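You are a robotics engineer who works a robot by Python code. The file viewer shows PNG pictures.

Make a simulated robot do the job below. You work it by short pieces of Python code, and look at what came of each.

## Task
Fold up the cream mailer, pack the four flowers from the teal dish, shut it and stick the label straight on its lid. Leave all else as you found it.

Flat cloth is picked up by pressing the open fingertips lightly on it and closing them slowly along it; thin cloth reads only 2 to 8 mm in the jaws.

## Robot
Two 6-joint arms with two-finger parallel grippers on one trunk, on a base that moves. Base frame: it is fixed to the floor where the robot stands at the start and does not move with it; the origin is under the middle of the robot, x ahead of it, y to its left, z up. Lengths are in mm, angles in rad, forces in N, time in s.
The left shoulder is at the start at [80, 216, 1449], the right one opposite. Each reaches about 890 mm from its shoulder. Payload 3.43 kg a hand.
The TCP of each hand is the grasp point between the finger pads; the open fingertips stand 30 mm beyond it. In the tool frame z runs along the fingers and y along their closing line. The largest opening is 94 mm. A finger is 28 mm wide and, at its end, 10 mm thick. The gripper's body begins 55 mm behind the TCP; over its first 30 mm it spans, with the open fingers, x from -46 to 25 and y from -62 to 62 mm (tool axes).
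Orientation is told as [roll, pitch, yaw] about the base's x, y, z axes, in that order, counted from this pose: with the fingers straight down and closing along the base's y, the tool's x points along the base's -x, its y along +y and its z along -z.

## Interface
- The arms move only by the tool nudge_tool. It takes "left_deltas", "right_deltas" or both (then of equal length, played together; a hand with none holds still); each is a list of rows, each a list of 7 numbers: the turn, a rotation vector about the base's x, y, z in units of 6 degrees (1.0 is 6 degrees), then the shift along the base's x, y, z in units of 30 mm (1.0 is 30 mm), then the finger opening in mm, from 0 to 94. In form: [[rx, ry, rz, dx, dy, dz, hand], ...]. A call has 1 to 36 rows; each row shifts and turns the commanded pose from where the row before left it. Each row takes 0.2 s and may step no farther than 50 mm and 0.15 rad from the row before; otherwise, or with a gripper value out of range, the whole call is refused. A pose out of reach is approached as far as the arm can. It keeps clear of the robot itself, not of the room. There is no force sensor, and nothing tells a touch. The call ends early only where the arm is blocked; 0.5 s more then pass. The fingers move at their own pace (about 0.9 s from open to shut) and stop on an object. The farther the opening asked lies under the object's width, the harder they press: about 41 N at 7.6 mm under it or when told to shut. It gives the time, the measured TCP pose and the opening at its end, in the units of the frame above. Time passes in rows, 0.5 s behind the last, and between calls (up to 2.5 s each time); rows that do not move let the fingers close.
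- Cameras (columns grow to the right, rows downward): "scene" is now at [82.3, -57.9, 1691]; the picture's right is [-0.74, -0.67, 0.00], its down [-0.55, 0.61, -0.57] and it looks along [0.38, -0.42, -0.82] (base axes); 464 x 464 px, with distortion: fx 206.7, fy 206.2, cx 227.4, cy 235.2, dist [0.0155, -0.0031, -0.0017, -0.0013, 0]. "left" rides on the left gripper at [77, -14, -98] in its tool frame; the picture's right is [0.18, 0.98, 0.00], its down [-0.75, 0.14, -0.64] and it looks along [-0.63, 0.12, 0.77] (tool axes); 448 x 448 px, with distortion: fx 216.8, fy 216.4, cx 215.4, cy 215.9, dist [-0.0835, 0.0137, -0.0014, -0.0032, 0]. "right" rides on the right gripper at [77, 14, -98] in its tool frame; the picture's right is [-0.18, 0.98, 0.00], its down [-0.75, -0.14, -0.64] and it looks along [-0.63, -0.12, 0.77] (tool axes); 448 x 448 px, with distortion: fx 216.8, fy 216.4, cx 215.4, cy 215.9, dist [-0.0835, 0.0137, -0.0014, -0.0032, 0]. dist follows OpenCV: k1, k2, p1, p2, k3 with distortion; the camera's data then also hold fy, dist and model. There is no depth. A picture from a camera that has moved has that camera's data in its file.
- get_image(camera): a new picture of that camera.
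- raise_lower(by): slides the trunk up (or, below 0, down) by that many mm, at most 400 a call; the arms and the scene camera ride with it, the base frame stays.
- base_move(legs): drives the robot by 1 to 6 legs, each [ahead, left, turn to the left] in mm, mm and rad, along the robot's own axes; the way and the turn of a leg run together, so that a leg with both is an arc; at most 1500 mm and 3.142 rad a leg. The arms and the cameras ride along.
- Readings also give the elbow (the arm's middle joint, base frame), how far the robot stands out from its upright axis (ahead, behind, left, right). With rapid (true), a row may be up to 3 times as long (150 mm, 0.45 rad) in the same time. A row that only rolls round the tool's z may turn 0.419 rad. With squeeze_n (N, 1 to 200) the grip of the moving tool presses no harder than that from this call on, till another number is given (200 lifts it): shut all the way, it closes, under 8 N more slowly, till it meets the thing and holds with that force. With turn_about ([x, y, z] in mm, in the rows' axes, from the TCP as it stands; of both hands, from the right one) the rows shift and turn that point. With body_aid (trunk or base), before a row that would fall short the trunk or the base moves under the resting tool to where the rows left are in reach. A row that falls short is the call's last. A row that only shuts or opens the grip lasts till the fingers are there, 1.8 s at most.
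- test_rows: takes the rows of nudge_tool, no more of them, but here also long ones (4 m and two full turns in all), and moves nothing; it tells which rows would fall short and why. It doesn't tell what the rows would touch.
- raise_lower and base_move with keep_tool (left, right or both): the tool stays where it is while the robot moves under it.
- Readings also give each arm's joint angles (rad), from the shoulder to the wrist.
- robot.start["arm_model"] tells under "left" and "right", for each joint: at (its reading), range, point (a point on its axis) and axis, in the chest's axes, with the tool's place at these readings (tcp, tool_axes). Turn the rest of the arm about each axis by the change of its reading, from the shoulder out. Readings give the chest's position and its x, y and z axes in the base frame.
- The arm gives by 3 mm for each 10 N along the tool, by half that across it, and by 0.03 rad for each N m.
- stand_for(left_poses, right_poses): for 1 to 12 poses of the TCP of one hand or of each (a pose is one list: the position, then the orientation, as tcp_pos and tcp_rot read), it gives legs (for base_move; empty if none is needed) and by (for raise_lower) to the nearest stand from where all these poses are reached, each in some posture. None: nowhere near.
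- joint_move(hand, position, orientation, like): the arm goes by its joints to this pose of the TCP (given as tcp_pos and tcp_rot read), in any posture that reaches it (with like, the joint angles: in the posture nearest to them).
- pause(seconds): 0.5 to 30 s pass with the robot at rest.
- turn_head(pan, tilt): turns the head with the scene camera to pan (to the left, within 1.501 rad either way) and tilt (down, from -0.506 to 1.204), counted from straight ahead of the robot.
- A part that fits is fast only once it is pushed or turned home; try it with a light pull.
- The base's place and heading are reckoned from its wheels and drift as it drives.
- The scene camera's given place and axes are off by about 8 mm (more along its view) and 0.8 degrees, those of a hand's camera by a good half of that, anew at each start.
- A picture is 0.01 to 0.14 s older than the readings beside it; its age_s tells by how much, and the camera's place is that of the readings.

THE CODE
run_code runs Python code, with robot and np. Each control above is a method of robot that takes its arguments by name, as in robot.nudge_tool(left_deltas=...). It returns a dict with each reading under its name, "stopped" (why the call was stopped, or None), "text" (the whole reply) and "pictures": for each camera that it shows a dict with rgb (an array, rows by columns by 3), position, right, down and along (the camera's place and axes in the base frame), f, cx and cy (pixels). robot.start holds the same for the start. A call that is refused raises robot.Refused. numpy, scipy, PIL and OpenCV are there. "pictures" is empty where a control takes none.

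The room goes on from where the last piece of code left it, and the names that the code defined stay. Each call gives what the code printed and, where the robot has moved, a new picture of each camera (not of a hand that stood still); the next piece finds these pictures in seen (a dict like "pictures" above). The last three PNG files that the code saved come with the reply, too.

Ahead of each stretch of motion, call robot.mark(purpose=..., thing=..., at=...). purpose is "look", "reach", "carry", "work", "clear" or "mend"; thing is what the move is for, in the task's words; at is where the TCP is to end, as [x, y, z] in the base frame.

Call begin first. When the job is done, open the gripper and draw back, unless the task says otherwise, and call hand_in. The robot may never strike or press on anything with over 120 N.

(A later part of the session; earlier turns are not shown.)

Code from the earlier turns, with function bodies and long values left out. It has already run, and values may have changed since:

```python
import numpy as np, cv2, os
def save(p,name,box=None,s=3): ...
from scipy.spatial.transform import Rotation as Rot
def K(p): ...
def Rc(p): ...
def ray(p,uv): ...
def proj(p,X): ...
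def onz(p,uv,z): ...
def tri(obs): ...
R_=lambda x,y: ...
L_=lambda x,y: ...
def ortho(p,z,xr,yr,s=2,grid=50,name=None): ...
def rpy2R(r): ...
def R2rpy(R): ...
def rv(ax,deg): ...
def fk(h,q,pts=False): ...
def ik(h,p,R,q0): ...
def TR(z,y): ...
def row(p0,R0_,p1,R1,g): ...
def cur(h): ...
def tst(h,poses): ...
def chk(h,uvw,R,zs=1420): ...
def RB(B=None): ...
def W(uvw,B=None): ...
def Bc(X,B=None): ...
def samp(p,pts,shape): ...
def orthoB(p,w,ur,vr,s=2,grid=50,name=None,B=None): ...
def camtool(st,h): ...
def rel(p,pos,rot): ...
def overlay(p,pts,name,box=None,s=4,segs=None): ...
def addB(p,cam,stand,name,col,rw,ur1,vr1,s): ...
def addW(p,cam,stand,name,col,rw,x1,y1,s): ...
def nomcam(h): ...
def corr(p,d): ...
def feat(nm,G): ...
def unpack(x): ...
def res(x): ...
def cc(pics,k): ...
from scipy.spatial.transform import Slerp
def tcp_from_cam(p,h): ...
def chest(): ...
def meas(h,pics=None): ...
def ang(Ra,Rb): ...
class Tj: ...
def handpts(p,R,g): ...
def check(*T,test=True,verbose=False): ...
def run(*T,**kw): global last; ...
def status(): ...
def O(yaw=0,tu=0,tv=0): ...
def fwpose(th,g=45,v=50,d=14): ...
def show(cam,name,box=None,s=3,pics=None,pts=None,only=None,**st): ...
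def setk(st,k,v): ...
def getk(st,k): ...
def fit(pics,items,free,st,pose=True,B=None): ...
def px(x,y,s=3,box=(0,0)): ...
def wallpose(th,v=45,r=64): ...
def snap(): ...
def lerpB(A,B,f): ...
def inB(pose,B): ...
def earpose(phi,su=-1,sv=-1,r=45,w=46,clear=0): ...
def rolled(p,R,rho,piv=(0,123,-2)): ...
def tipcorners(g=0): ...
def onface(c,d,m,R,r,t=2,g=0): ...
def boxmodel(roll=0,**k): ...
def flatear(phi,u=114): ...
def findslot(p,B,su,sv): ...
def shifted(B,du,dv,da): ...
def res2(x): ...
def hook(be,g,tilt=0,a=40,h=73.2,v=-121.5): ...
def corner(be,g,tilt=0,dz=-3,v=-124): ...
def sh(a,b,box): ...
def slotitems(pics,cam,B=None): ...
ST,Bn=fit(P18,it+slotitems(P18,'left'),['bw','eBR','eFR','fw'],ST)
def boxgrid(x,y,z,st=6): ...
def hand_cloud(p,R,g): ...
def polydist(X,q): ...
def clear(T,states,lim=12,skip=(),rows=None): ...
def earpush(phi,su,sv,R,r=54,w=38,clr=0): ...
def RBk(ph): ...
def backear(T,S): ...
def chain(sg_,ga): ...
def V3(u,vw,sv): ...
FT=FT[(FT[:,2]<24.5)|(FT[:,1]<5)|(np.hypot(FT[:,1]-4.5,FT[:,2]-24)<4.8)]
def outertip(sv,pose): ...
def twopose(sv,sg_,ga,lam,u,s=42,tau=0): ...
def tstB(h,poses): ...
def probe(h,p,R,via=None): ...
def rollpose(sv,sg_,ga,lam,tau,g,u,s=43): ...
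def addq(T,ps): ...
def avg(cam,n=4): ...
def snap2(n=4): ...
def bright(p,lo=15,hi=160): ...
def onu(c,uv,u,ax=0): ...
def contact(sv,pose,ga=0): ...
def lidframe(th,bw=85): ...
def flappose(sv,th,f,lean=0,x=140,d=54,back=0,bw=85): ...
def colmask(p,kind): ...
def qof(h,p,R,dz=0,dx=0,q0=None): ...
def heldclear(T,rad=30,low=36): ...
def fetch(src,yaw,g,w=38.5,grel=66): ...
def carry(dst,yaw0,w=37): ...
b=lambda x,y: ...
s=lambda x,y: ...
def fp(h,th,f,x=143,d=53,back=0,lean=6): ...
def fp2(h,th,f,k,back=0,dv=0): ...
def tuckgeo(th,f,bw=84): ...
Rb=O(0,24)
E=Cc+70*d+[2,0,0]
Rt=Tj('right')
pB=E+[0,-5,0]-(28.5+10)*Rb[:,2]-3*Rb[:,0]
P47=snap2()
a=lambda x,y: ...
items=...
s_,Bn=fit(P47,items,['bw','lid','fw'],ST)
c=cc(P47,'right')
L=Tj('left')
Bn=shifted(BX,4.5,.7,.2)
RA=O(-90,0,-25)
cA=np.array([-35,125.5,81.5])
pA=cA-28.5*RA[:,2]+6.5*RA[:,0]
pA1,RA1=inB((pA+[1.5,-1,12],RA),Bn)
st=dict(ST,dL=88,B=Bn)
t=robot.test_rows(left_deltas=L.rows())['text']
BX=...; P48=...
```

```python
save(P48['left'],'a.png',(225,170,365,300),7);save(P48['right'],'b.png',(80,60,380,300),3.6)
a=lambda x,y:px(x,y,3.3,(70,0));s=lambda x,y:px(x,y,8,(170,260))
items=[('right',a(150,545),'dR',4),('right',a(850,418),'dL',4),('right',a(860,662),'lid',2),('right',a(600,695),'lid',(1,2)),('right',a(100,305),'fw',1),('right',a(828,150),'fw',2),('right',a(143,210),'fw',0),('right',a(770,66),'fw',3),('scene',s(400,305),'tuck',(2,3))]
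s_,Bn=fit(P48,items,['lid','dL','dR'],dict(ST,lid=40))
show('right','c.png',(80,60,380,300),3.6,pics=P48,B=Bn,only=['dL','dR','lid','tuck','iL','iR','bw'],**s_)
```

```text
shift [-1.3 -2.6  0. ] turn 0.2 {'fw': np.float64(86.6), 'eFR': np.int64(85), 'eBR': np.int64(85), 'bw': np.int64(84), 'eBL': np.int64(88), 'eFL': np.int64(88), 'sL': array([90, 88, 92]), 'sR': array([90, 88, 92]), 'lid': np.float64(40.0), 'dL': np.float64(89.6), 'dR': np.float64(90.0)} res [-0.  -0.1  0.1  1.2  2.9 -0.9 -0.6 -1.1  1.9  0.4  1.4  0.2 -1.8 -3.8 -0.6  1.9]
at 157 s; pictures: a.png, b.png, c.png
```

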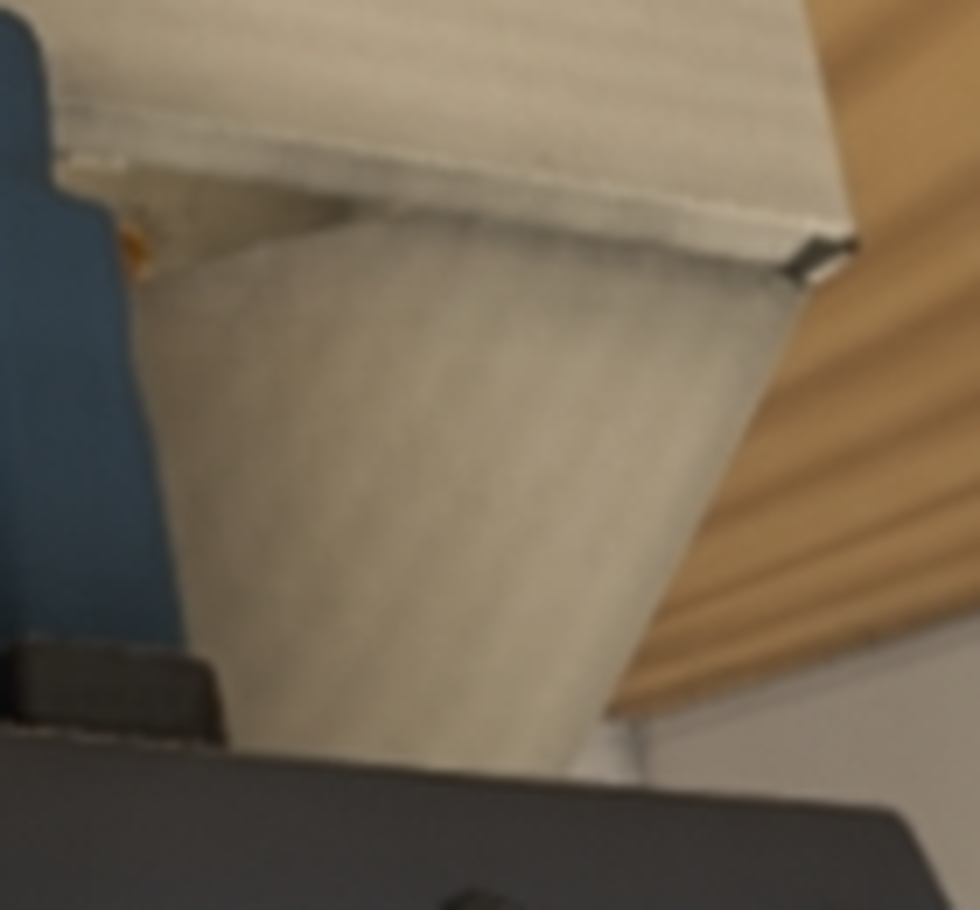

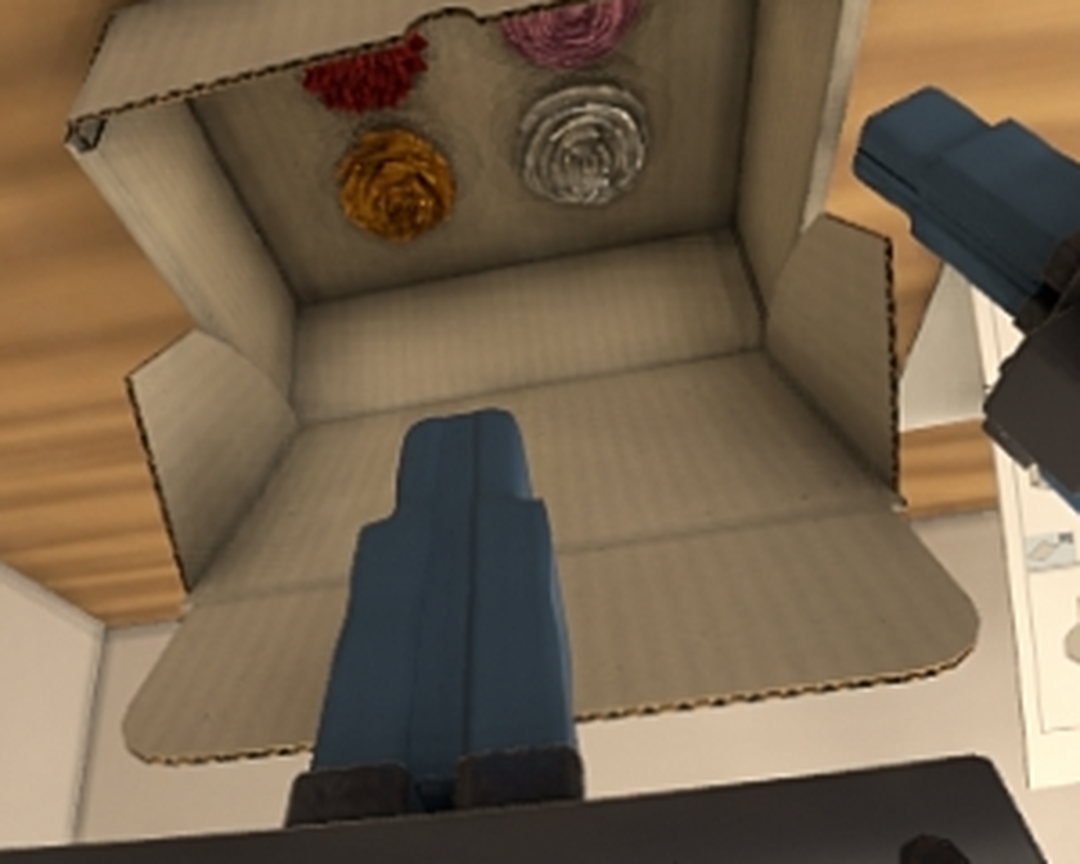

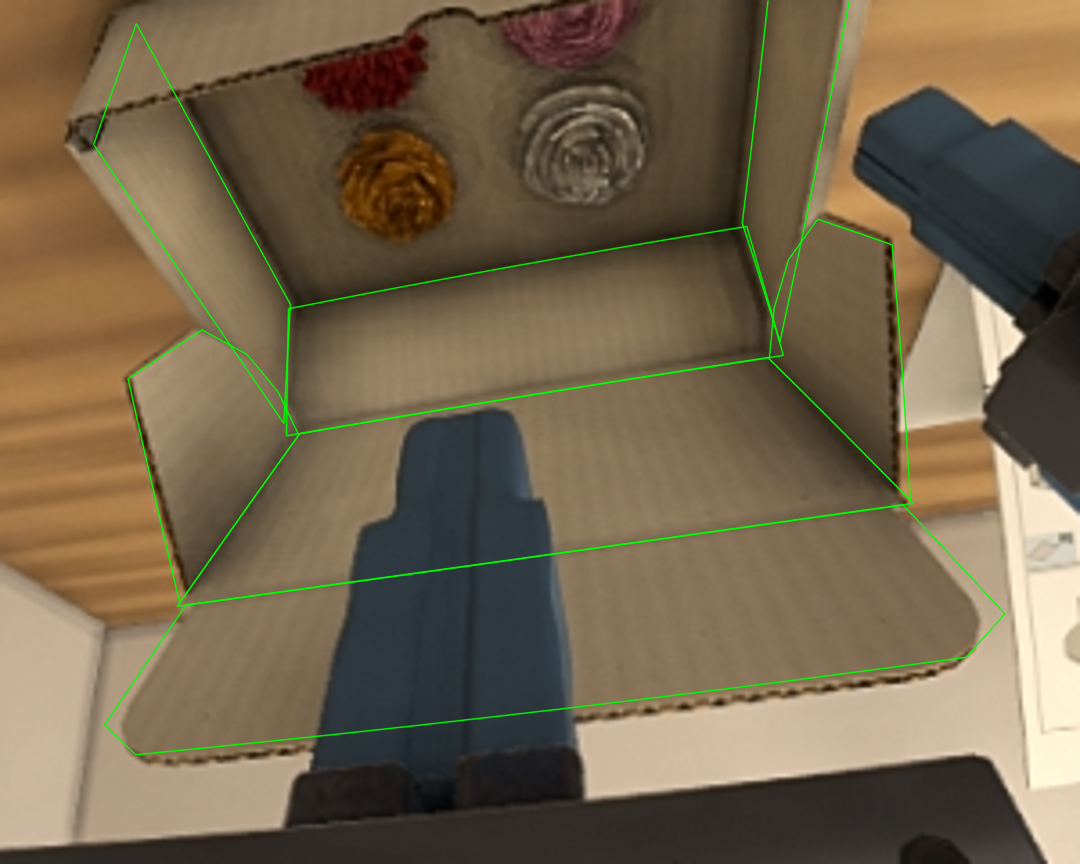

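```python
BX=shifted(BX,-1,-.7,0);ST.update(lid=40,dL=90,dR=90,tuck=0)
def tuckpinch(th,f,s=48,v=112):
    Cc,d,m=tuckgeo(th,f);z=np.array([0,-1.,0]);x=-d;R=np.stack([x,np.cross(z,x),z],1)
    return Cc+s*d+[0,v,0],R
OA=np.array([2.5,-1.5,0])
L=Tj('left');p1,R1=tuckpinch(56,-1,v=155);p2,R2=tuckpinch(56,-1)
sl=Slerp([0,1],Rot.from_matrix([L.R,R1]))
L.via([([-38,160,150],sl(.25).as_matrix(),26),([-33,168,205],sl(.66).as_matrix()),(p1+OA,R1)],v=34,w=.145)
L.add((p1+p2)/2+OA+[0,-5,0],R2).add(p2+OA,R2)
check(L);clear(L,ST,lim=14)
q=None
for th,f in((56,0),(55,40),(53,82)):
    q,e,PP=qof('left',*tuckpinch(th,f),q0=q);print(q.round(2),round(e,1),probe('left',*tuckpinch(th,f),via=L.L[1:]+[tuckpinch(56,k)+(0,) for k in range(0,f,20)])[0],PP[3].round(),PP[5].round())
```

```text
rows 11
left ik err 0.0 maxdq 0.13 q6 -1.83..-1.69 q7 -2.21..-1.48 elbow min 1.27 step 26 0.140  minv(wrist/elbow) 230 low 83.5
hand gap 80 at row 11
every row is in reach
0 [-32. 143. 117.] B-lid 12, f-dL 13, B-dL 12
1 [-36. 152. 131.] f-dL 12
10 [-24. 127. 247.] f-tuck 10
11 [-24. 110. 247.] f-tuck 10
[ 0.17  0.2   0.    1.32  1.56 -1.74 -2.21] 0.0 ok [ 187.  234. -347.] [ 498.  287. -399.]
[ 0.18  0.15  0.    1.29  1.55 -1.75 -3.  ] 0.4 ok [ 171.  232. -352.] [ 477.  287. -427.]
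[ 0.13  0.04  0.    1.68  1.3  -1.63 -3.  ] 135.5 SHORT 16.0 body [ 131.  222. -360.] [ 448.  262. -349.]
at 157 s; pictures: scene
```

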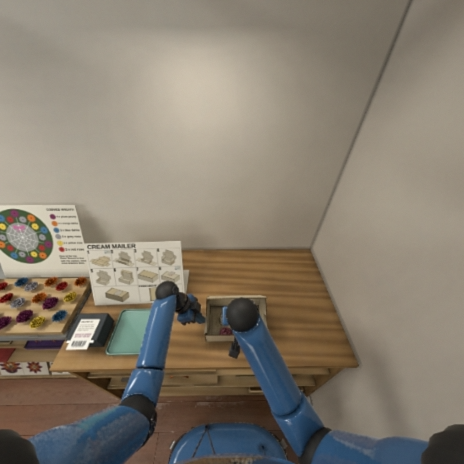

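```python
def tuckpinch(th,f,al=45,back=0):
    Cc,d,m=tuckgeo(th,f);a=np.radians(al);ev=np.array([0,1.,0])
    o=d*np.cos(a)+ev*np.sin(a);z=-o;x=ev*np.cos(a)-d*np.sin(a);R=np.stack([x,np.cross(z,x),z],1)
    c=Cc+55*d+[0,90,0]      # centre of the rounded corner (r 15)
    return c+(15+6+back)*o,R
for al in(20,30,40,50,60,70):
    q=None;out=[]
    for th,f in((56,0),(55,25),(55,50),(54,65),(53,80)):
        q,e,PP=qof('left',*tuckpinch(th,f,al),q0=q);out.append('%.2f/%.2f/%.2f(%.0f)'%(q[4],q[5],q[6],e))
    T=Tj('left');[T.add(*tuckpinch(56-f/27,f,al),0) for f in range(0,81,10)]
    print(al,' '.join(out),PP[3].round(),PP[5].round(),robot.test_rows(left_deltas=T.rows())['text'][:110])
```

```text
20 0.20/-1.51/-1.37(0) 0.06/-0.75/-1.44(0) 1.11/0.07/-2.64(0) 0.11/0.52/-1.74(0) -0.02/1.01/-1.72(0) [  49.  228. -363.] [ 280.  138. -565.] left hand would fall short: row 6, 7, 8, 9 (row 6: the arm can't take that pose from this posture; short by 5.
30 0.45/-1.47/-1.49(0) 0.52/-0.79/-1.86(0) 1.45/-0.30/-3.00(8) 1.35/-0.13/-3.00(63) -0.42/1.01/-1.43(0) [  46.  222. -362.] [ 295.  174. -557.] left hand would fall short: row 6, 7, 8, 9 (row 6: joint 6 at its end (1 is at the shoulder); short by 5.0 mm 
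40 0.69/-1.47/-1.62(0) 0.87/-0.94/-2.16(0) 1.45/-0.65/-3.00(12) 1.36/-0.53/-3.00(68) 1.19/-0.20/-3.00(120) [ -17.  249. -350.] [ 281.  147. -409.] left hand would fall short: row 6, 7, 8, 9 (row 6: joint 6 at its end (1 is at the shoulder); short by 6.0 mm 
50 0.91/-1.49/-1.75(0) 1.10/-1.12/-2.34(0) 1.46/-0.94/-3.00(14) 1.38/-0.87/-3.00(71) 1.24/-0.66/-3.00(125) [   0.  224. -355.] [ 316.  190. -391.] left hand would fall short: row 6, 7, 8, 9 (row 6: joint 6 at its end (1 is at the shoulder); short by 7.0 mm 
60 1.10/-1.53/-1.87(0) 1.26/-1.30/-2.45(0) 1.47/-1.19/-3.00(17) 1.39/-1.14/-3.00(73) 1.28/-1.02/-3.00(128) [  32.  214. -361.] [ 351.  225. -381.] left hand would fall short: row 6, 7, 8, 9 (row 6: joint 6 at its end (1 is at the shoulder); short by 7.0 mm 
70 1.28/-1.59/-1.98(0) 1.39/-1.46/-2.54(0) 1.49/-1.40/-3.00(19) 1.41/-1.36/-3.00(75) 1.30/-1.28/-3.00(129) [  65.  214. -364.] [ 383.  246. -372.] left hand would fall short: row 6, 7, 8, 9 (row 6: joint 6 at its end (1 is at the shoulder); short by 9.0 mm
at 157 s; pictures: scene
```

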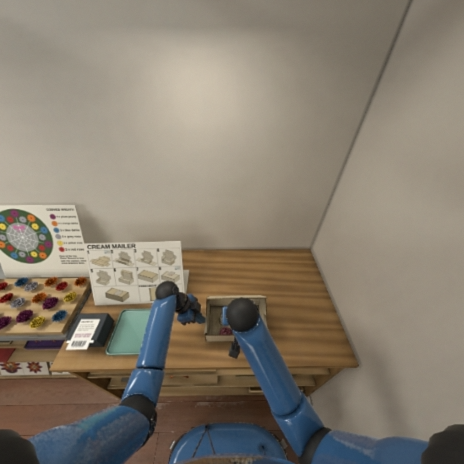

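```python
def tuckpinch(th,f,al=70,back=0,sv=-1):
    Cc,d,m=tuckgeo(th,f);a=np.radians(al);ev=np.array([0,float(sv),0])
    o=d*np.cos(a)+ev*np.sin(a);z=-o;x=d*np.sin(a)-ev*np.cos(a);R=np.stack([x,np.cross(z,x),z],1)
    c=Cc+50*d+ev*91
    return c+(15+6+back)*o,R
for al in(50,60,70,80,90):
    q=None;out=[]
    for th,f,bk in((56,0,35),(56,0,0),(55,45,0),(53,88,0),(55,45,40)):
        q,e,PP=qof('right',*tuckpinch(th,f,al,bk),q0=q);out.append('%.2f/%.2f/%.2f(%.0f)'%(q[4],q[5],q[6],e))
    T=Tj('right');[T.add(*tuckpinch(56-f/27,f,al),0) for f in range(0,91,10)]
    print(al,round(np.degrees(ang(Tj('right').R,tuckpinch(56,0,al)[1]))),round(np.degrees(ang(O(0,30),tuckpinch(55,45,al)[1]))),' '.join(out),PP[3].round(),PP[5].round(),robot.test_rows(right_deltas=T.rows())['text'][:110])
```

```text
50 97 90 1.01/-1.71/1.29(0) 0.98/-1.61/1.29(0) 1.46/-1.18/0.15(0) 2.06/-1.50/-1.11(0) 1.46/-1.33/0.14(0) [  19. -186. -358.] [ 303. -324. -402.] every row is in reach
60 100 90 1.18/-1.75/1.20(0) 1.15/-1.66/1.19(0) 1.49/-1.39/0.13(0) 1.89/-1.60/-1.03(0) 1.48/-1.53/0.13(0) [  60. -205. -363.] [ 341. -351. -409.] every row is in reach
70 104 92 1.32/-1.81/1.11(0) 1.30/-1.72/1.10(0) 1.51/-1.58/0.11(0) 1.73/-1.69/-0.98(0) 1.50/-1.69/0.11(0) [ 102. -227. -363.] [ 382. -371. -416.] every row is in reach
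80 109 94 1.45/-1.87/1.01(0) 1.44/-1.79/1.01(0) 1.52/-1.74/0.07(0) 1.60/-1.78/-0.95(0) 1.51/-1.84/0.07(0) [ 145. -247. -357.] [ 426. -383. -424.] every row is in reach
90 114 97 1.54/-1.95/0.90(0) 1.55/-1.87/0.92(0) 1.52/-1.89/0.02(0) 1.47/-1.87/-0.93(0) 1.50/-1.97/-0.00(0) [ 190. -264. -344.] [ 472. -387. -432.] every row is in reach
at 157 s; pictures: scene
```

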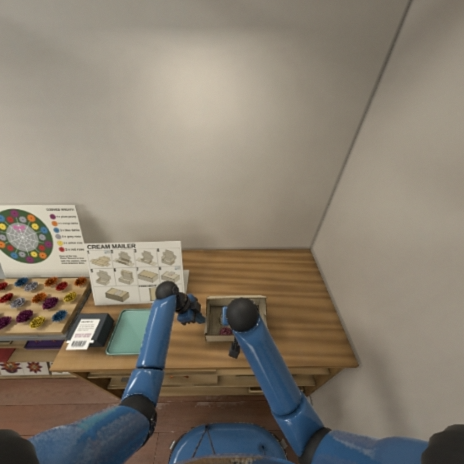

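```python
OB=np.array([-1,-1.8,-.5])
L=Tj('left');print(L.p)
p=L.p.copy();L.add(p+[0,-1.3,-7]).add(p+[0,-1.8,-12.5]).add(p+[0,-2.8,-18.5])
Rt=Tj('right');p1,R1=tuckpinch(56,-1,65,38);p2,R2=tuckpinch(56,-1,65,0)
sl=Slerp([0,1],Rot.from_matrix([Rt.R,R1]))
Rt.via([([-92,-70,270],sl(.3).as_matrix(),28),([-68,-132,276],sl(.68).as_matrix()),(p1+OB,R1)],v=30,w=.145)
Rt.add(*tuckpinch(56,-1,65,16));Rt.L[-1]=(Rt.p+OB,Rt.R,Rt.g);Rt.add(p2+OB,R2)
check(L,Rt);clear(Rt,ST,lim=16);clear(L,ST,lim=8,rows=[3]);print(p1,p2)
```

```text
[-32.5   143.136 116.583]
rows 15
left ik err 0.0 maxdq 0.02 q6 -1.69..-1.63 q7 -1.50..-1.48 elbow min 1.50 step 7 0.000  minv(wrist/elbow) 227 low 65.0
right ik err 0.0 maxdq 0.14 q6 -1.98..-1.70 q7 0.50..1.17 elbow min 1.74 step 22 0.138  minv(wrist/elbow) -332 low 206.5
hand gap 119 at row 0
every row is in reach
7 [ -78. -115.  275.] f-tuck 12
8 [ -73. -126.  276.] f-tuck 7
9 [ -67. -133.  276.] f-tuck 9
10 [ -61. -138.  275.] f-tuck 11
11 [ -55. -142.  274.] f-tuck 12
12 [ -49. -145.  272.] f-tuck 15
14 [ -37. -126.  261.] f-tuck 14
15 [ -33. -112.  256.] f-tuck 13
3 [-32. 140.  98.] f-eFL 2, f-oL 1, f-iL 1
[ -40.893 -144.472  269.748] [ -32.146 -110.032  256.279]
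at 157 s; pictures: scene
```

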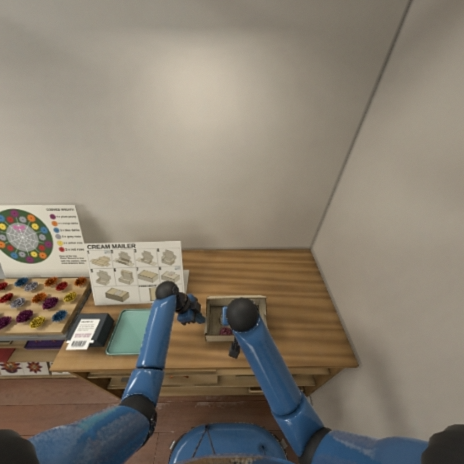

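```python
Rt=Tj('right');p1,R1=tuckpinch(56,-1,65,40)
Rt.via([([-94,-75,262],sl(.3).as_matrix(),28),([-74,-142,266],sl(.68).as_matrix()),(p1+OB,R1)],v=30,w=.145)
Rt.add(tuckpinch(56,-1,65,16)[0]+OB,R2).add(p2+OB,R2)
check(L,Rt);clear(Rt,ST,lim=16)
robot.mark(purpose='reach',thing='corner of the tuck flap of the cream mailer',at=W(Rt.p).tolist())
r=run(L,Rt)
P49=snap2()
show('left','a.png',(120,80,370,300),4,pics=P49,**ST);show('right','b.png',None,2.3,pics=P49,**ST);show('scene','c.png',(170,260,300,380),8,pics=P49,**ST)
```

```text
rows 15
left ik err 0.0 maxdq 0.02 q6 -1.69..-1.63 q7 -1.50..-1.48 elbow min 1.50 step 7 0.000  minv(wrist/elbow) 227 low 65.0
right ik err 0.0 maxdq 0.14 q6 -1.97..-1.70 q7 0.50..1.17 elbow min 1.74 step 24 0.138  minv(wrist/elbow) -334 low 206.5
hand gap 119 at row 0
every row is in reach
9 [ -73. -142.  266.] f-tuck 15
10 [ -67. -145.  267.] f-tuck 13
11 [ -60. -147.  268.] f-tuck 14
12 [ -51. -148.  269.] f-tuck 15
14 [ -37. -126.  261.] f-tuck 14
15 [ -33. -112.  256.] f-tuck 13
t 160.7 chest z 1447.8
left at [-33.5 142.1 101.1] dev [-1.   1.8  3. ] rot dev [-0.004 -0.     0.001] open 0.4
right at [ -33.  -112.2  256. ] dev [ 0.2 -0.3  0.3] rot dev [ 0.003 -0.003  0.001] open 28.0
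at 161 s; pictures: scene, right, left, a.png, b.png, c.png
```

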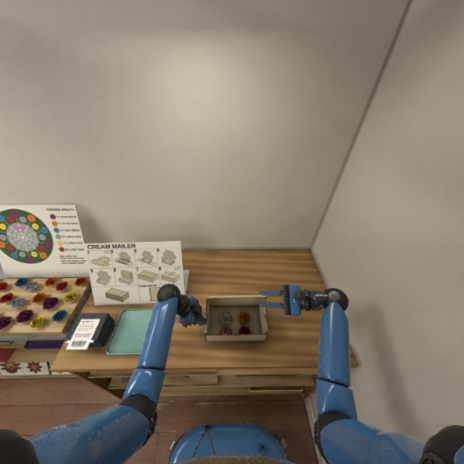

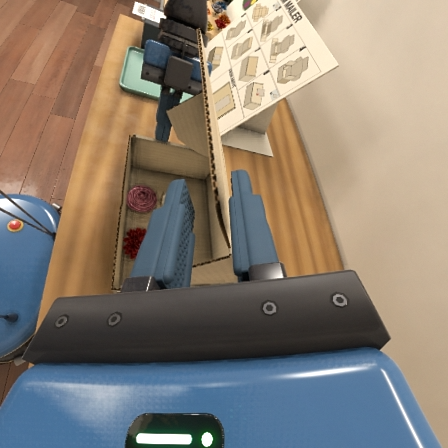

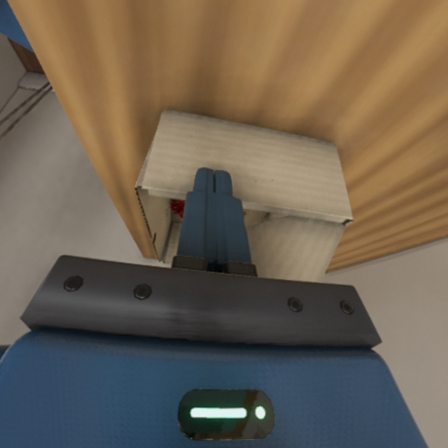

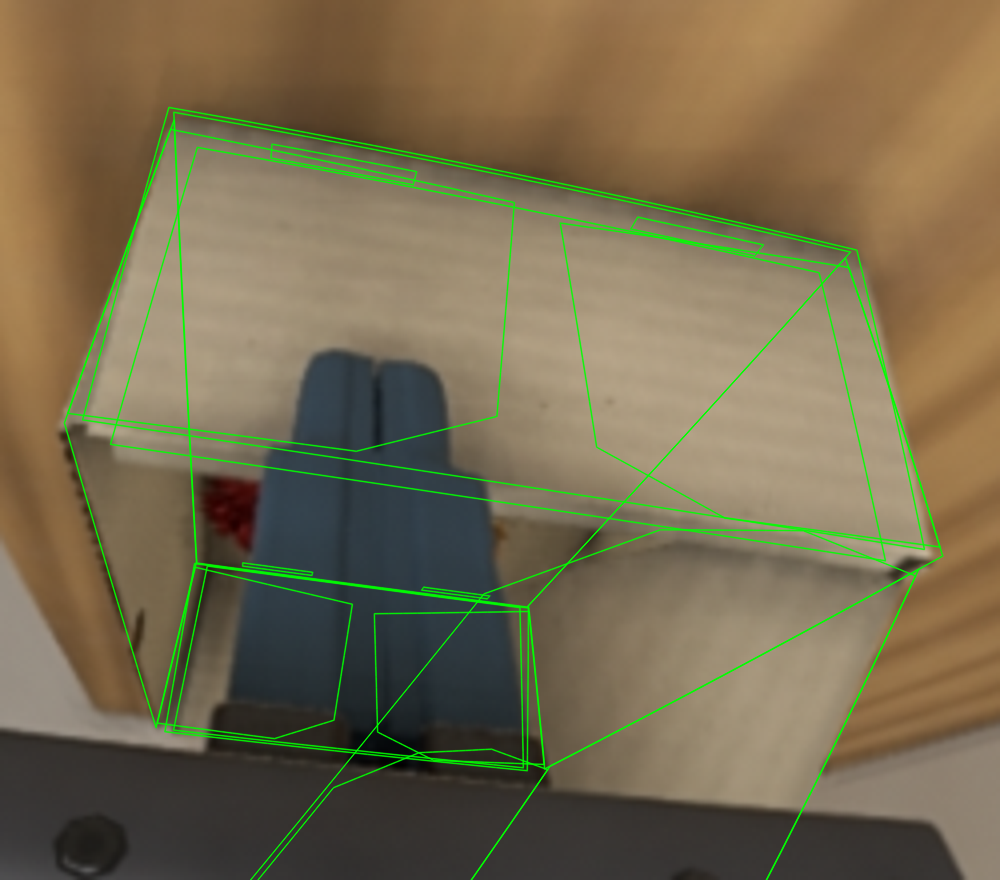

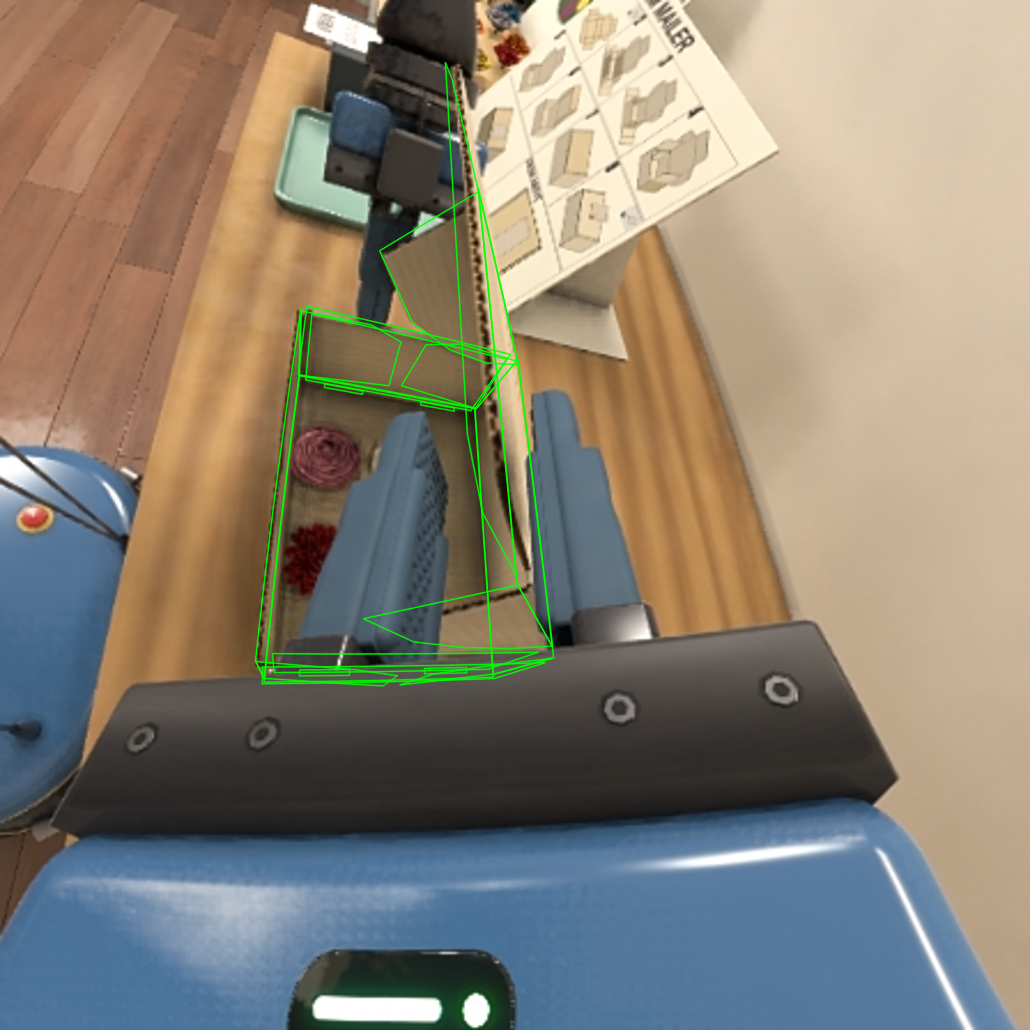

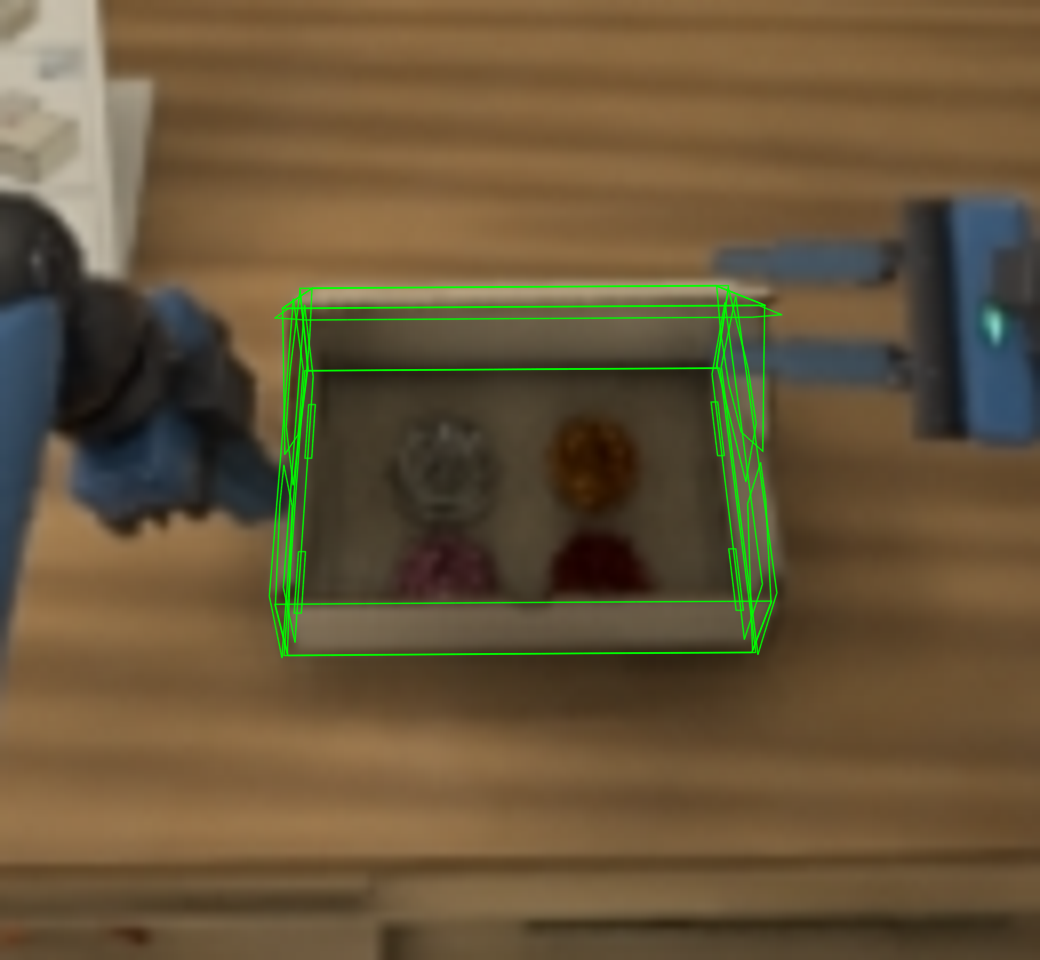

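```python
L=Tj('left');p=L.p.copy();L.add(p+[-1,-1.5,-3])
Rt=Tj('right');Rt.wait(1,0)
r=None
robot.mark(purpose='work',thing='tuck flap of the cream mailer, creased',at=W(tuckpinch(52,85,65)[0]).tolist())
OB=np.array([-.5,-.5,-.5])
L.wait(3);Rt.wait(3)
sts=[dict(ST)]*5
for f in(4,11,19,27,35,43,51,59,67,75,81,85):
    th=56-4*f/85;p,R=tuckpinch(th,f,65);Rt.add(p+OB+[0,-1.3,0],R,0);sts.append(dict(ST,lid=96-th,tuck=f))
check(L,Rt);clear(Rt,sts,lim=14,skip=('tuck',))
r=run(L,Rt,squeeze_n=200);ST.update(sts[-1])
P50=snap2()
show('left','a.png',(120,80,370,300),4,pics=P50,**ST);show('right','b.png',None,2.3,pics=P50,**ST);show('scene','c.png',(170,260,300,380),8,pics=P50,**ST)
```

```text
rows 16
left ik err 0.0 maxdq 0.01 q6 -1.63..-1.62 q7 -1.50..-1.50 elbow min 1.49 step 4 0.000  minv(wrist/elbow) 225 low 62.0
right ik err 0.0 maxdq 0.21 q6 -1.70..-1.49 q7 -0.96..1.17 elbow min 1.09 step 10 0.146  minv(wrist/elbow) -298 low 60.5
hand gap 199 at row 16
every row is in reach
15 [ -61. -112.  172.] f-dR 11
16 [ -59. -112.  168.] f-dR 8
t 164.2 chest z 1447.8
left at [-34.1 141.  102. ] dev [-0.6  2.1  6.9] rot dev [-0.006 -0.002  0.008] open 0.4
right at [ -58.  -111.4  169.1] dev [0.8 0.4 1.2] rot dev [0.001 0.002 0.004] open 2.0
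at 164 s; pictures: scene, right, a.png, b.png, c.png
```

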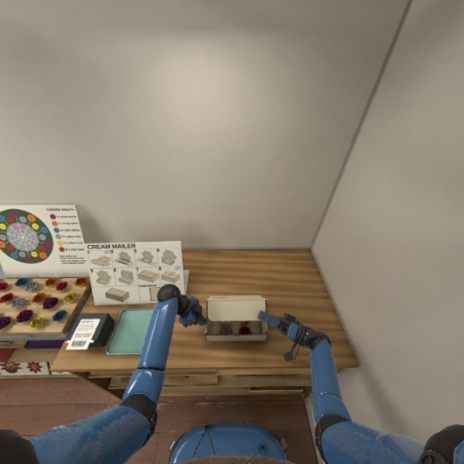

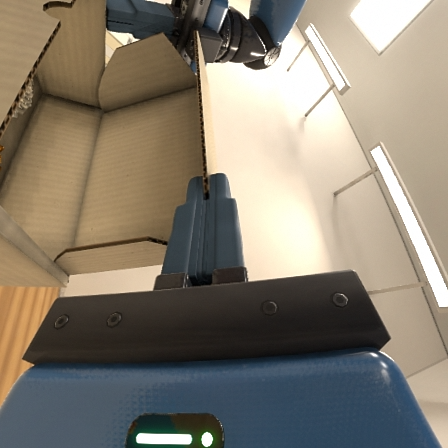

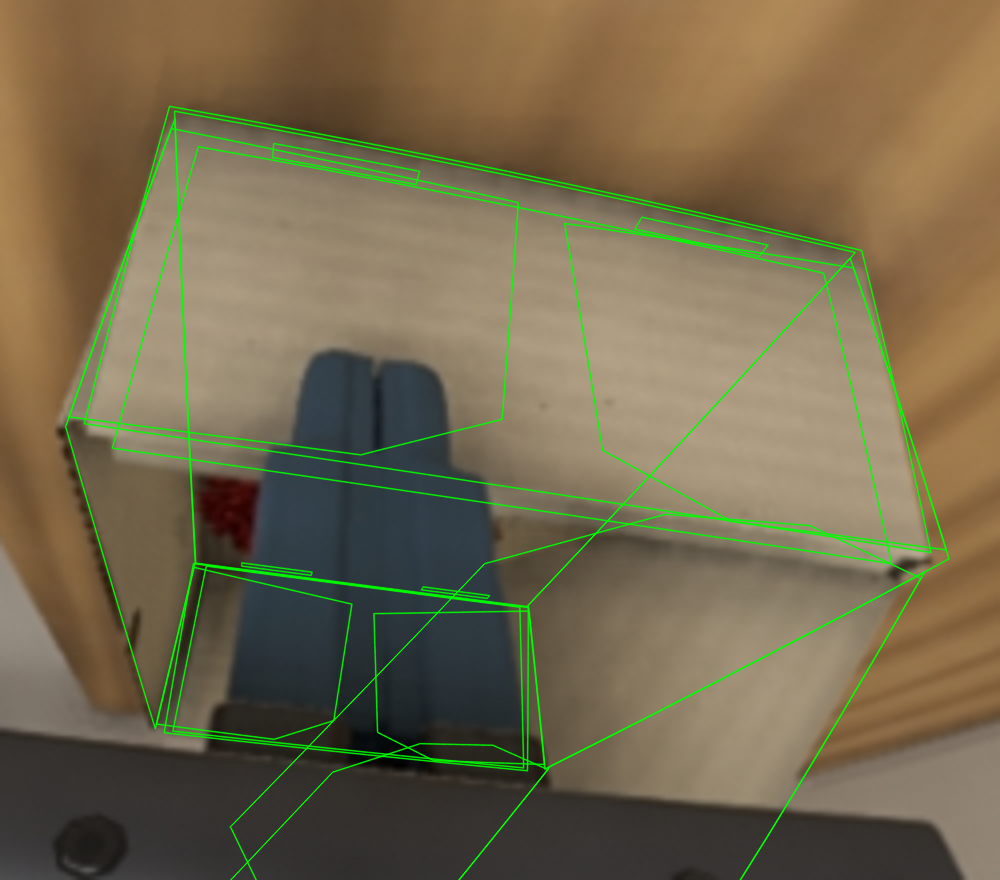

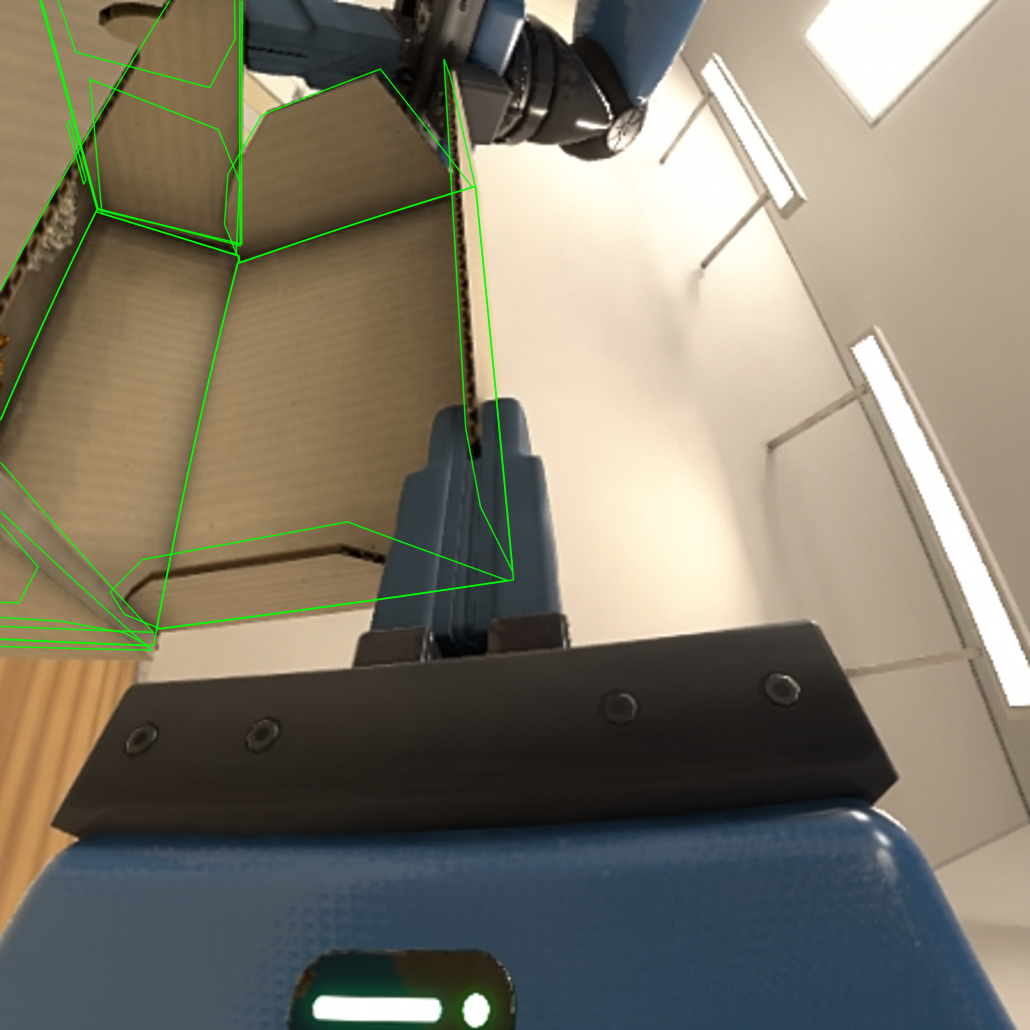

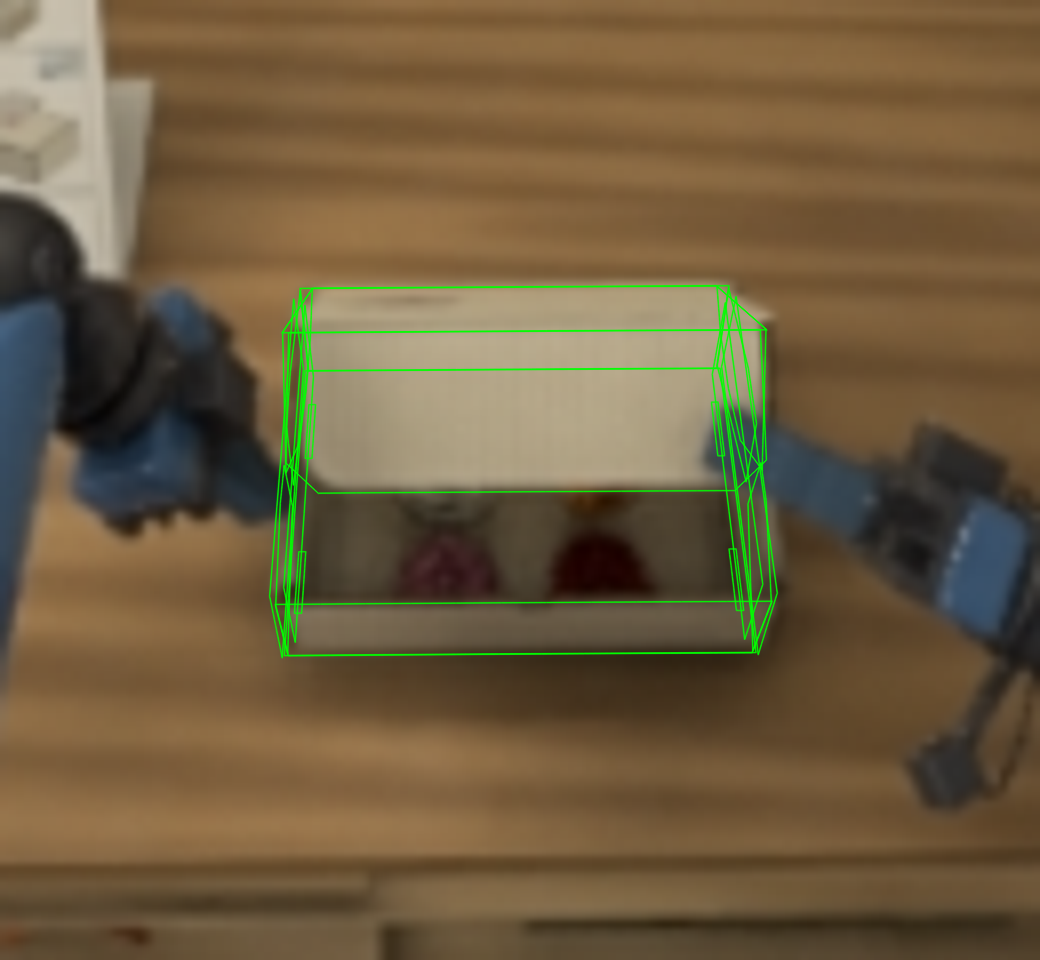

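```python
save(bright(P50['right'],20,200),'a.png',(0,190,180,300),6)
save(bright(P49['right'],20,200),'b.png',(170,225,260,300),10)
```

```text
at 164 s; pictures: a.png, b.png
```

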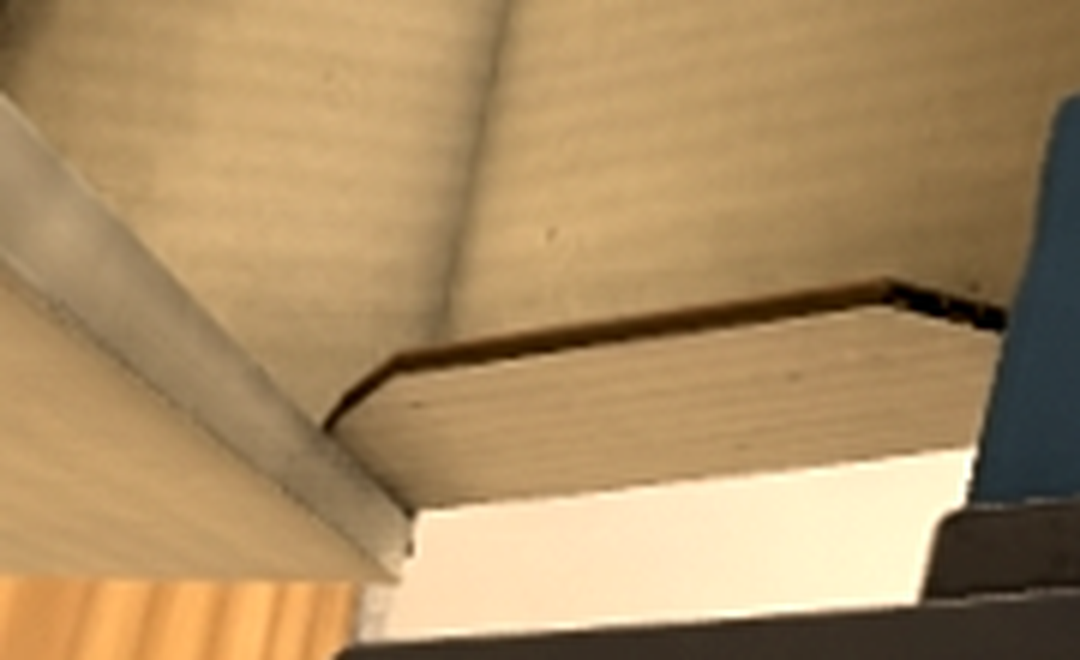

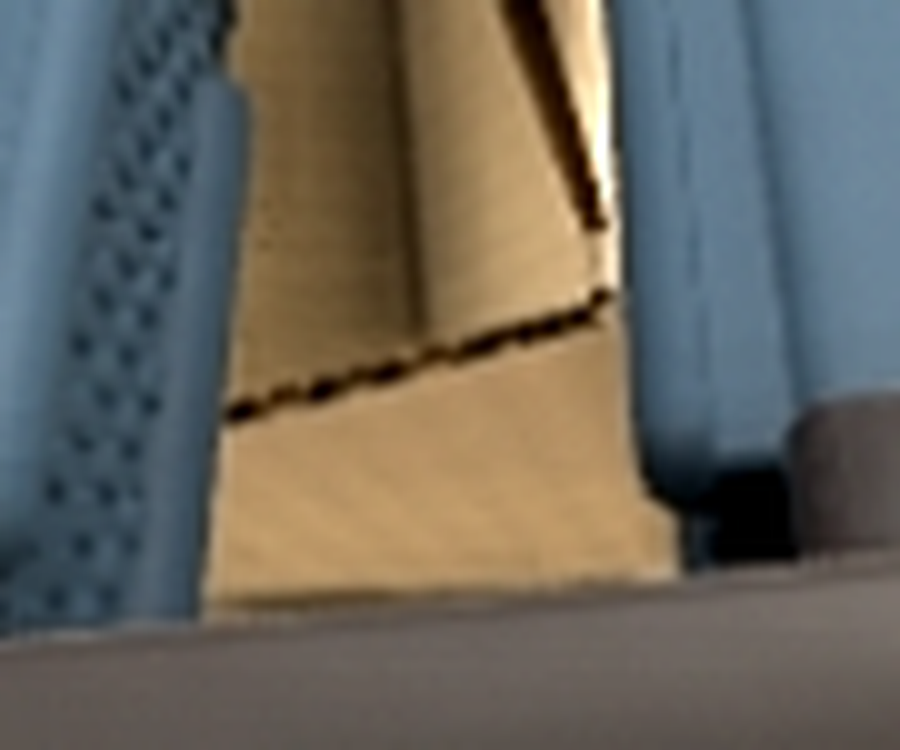

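```python
def pushpose(th,f,tu=20,v=15,clr=0,sc=52):
    Cc,d,m=tuckgeo(th,f);R=O(0,tu);z,x=R[:,2],R[:,0]
    if th-f>-tu:   # the tuck's edge on the fingertips' end
        c=Cc+70*d+m;p=c-28.5*z-(70-sc-12.5)*x
    else:
        c=Cc+sc*d+m;F=FT*[1,0,1]@R.T;p=c-(28.5*z-12.5*x);p=p+m*(-((F+p-c)@m).min())
    return p+[0,v,0]-clr*z,R
Rt=Tj('right');OBp=OB+[0,-1.3,0];sts=[dict(ST)]
for f in(79,71,63,55,47):
    th=52+(85-f)/38*1.5;p,R=tuckpinch(th,f,65);Rt.add(p+OBp,R,0 if f>50 else 26);sts.append(dict(ST,lid=96-th,tuck=f))
st=dict(ST,lid=41,tuck=40)
Rt.add(tuckpinch(54,44,65,2)[0]+OBp,tuckpinch(54,44,65)[1],26).add(tuckpinch(54.5,42,65,16)[0]+OBp,tuckpinch(54,42,65)[1],26).add(tuckpinch(55,40,65,38)[0]+OBp,tuckpinch(54,42,65)[1],26)
pB,Rb=pushpose(55,40,clr=14);pB=pB+[-1.5,-2,-1];print(pB)
sl=Slerp([0,1],Rot.from_matrix([Rt.R,Rb]))
Rt.via([([-82,-148,250],sl(.2).as_matrix(),0),([-84,-100,270],sl(.52).as_matrix()),([-84,-35,270],sl(.84).as_matrix()),(pB,Rb)],v=30,w=.145)
sts+=[st]*30
check(Rt);clear(Rt,sts,lim=16)
```

```text
[-80.548  13.    265.262]
rows 19
right ik err 0.0 maxdq 0.21 q6 -1.94..-1.49 q7 -0.96..0.50 elbow min 1.09 step 29 0.145  minv(wrist/elbow) -332 low 60.5
hand gap 114 at row 19
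every row is in reach
0 [ -59. -112.  168.] f-tuck 0, f-dR 8
1 [ -61. -112.  174.] f-tuck 0, f-dR 12
2 [ -64. -112.  182.] f-tuck 0
3 [ -65. -112.  191.] f-tuck 0
4 [ -66. -112.  200.] f-tuck 0
5 [ -65. -112.  209.] f-tuck 12
6 [ -64. -114.  214.] f-tuck 5
7 [ -68. -126.  218.] f-tuck 8
19 [-81.  13. 265.] f-tuck 14
at 164 s; pictures: scene
```

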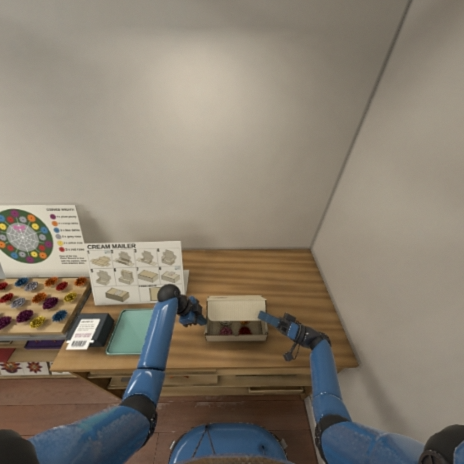

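```python
Rt.L=Rt.L[:9]
print(Rt.p)
pB,Rb=pushpose(55,40,clr=20);pB=pB+[-1.5,-2,-1]
Rt.via([([-82,-150,252],sl(.2).as_matrix(),0),([-85,-102,274],sl(.52).as_matrix()),([-85,-35,275],sl(.84).as_matrix()),(pB,Rb)],v=30,w=.145)
check(Rt)
t=robot.test_rows(right_deltas=Rt.rows())['text']
if 'every row' in t and len(Rt)<24:
    robot.mark(purpose='reach',thing='tuck flap of the cream mailer, to push it in',at=W(Rt.p).tolist())
    r=run(Rt);ST.update(st)
    P51=snap2()
    show('left','a.png',(120,80,370,300),4,pics=P51,**ST);show('right','b.png',None,2.3,pics=P51,**ST);show('scene','c.png',(170,260,300,380),8,pics=P51,**ST)
```

```text
[ -75.206 -146.272  224.255]
rows 19
right ik err 0.0 maxdq 0.21 q6 -1.96..-1.49 q7 -0.96..0.50 elbow min 1.09 step 29 0.145  minv(wrist/elbow) -333 low 60.5
hand gap 116 at row 19
every row is in reach
t 169.1 chest z 1448.7
left at [-34.1 141.2 102.5] dev [-0.6  2.3  7.4] rot dev [-0.006 -0.004  0.007] open 0.4
right at [-80.8  12.5 272.6] dev [ 1.8 -0.5  1.7] rot dev [-0.    -0.003 -0.004] open 0.2
at 169 s; pictures: scene, right, a.png, b.png, c.png
```

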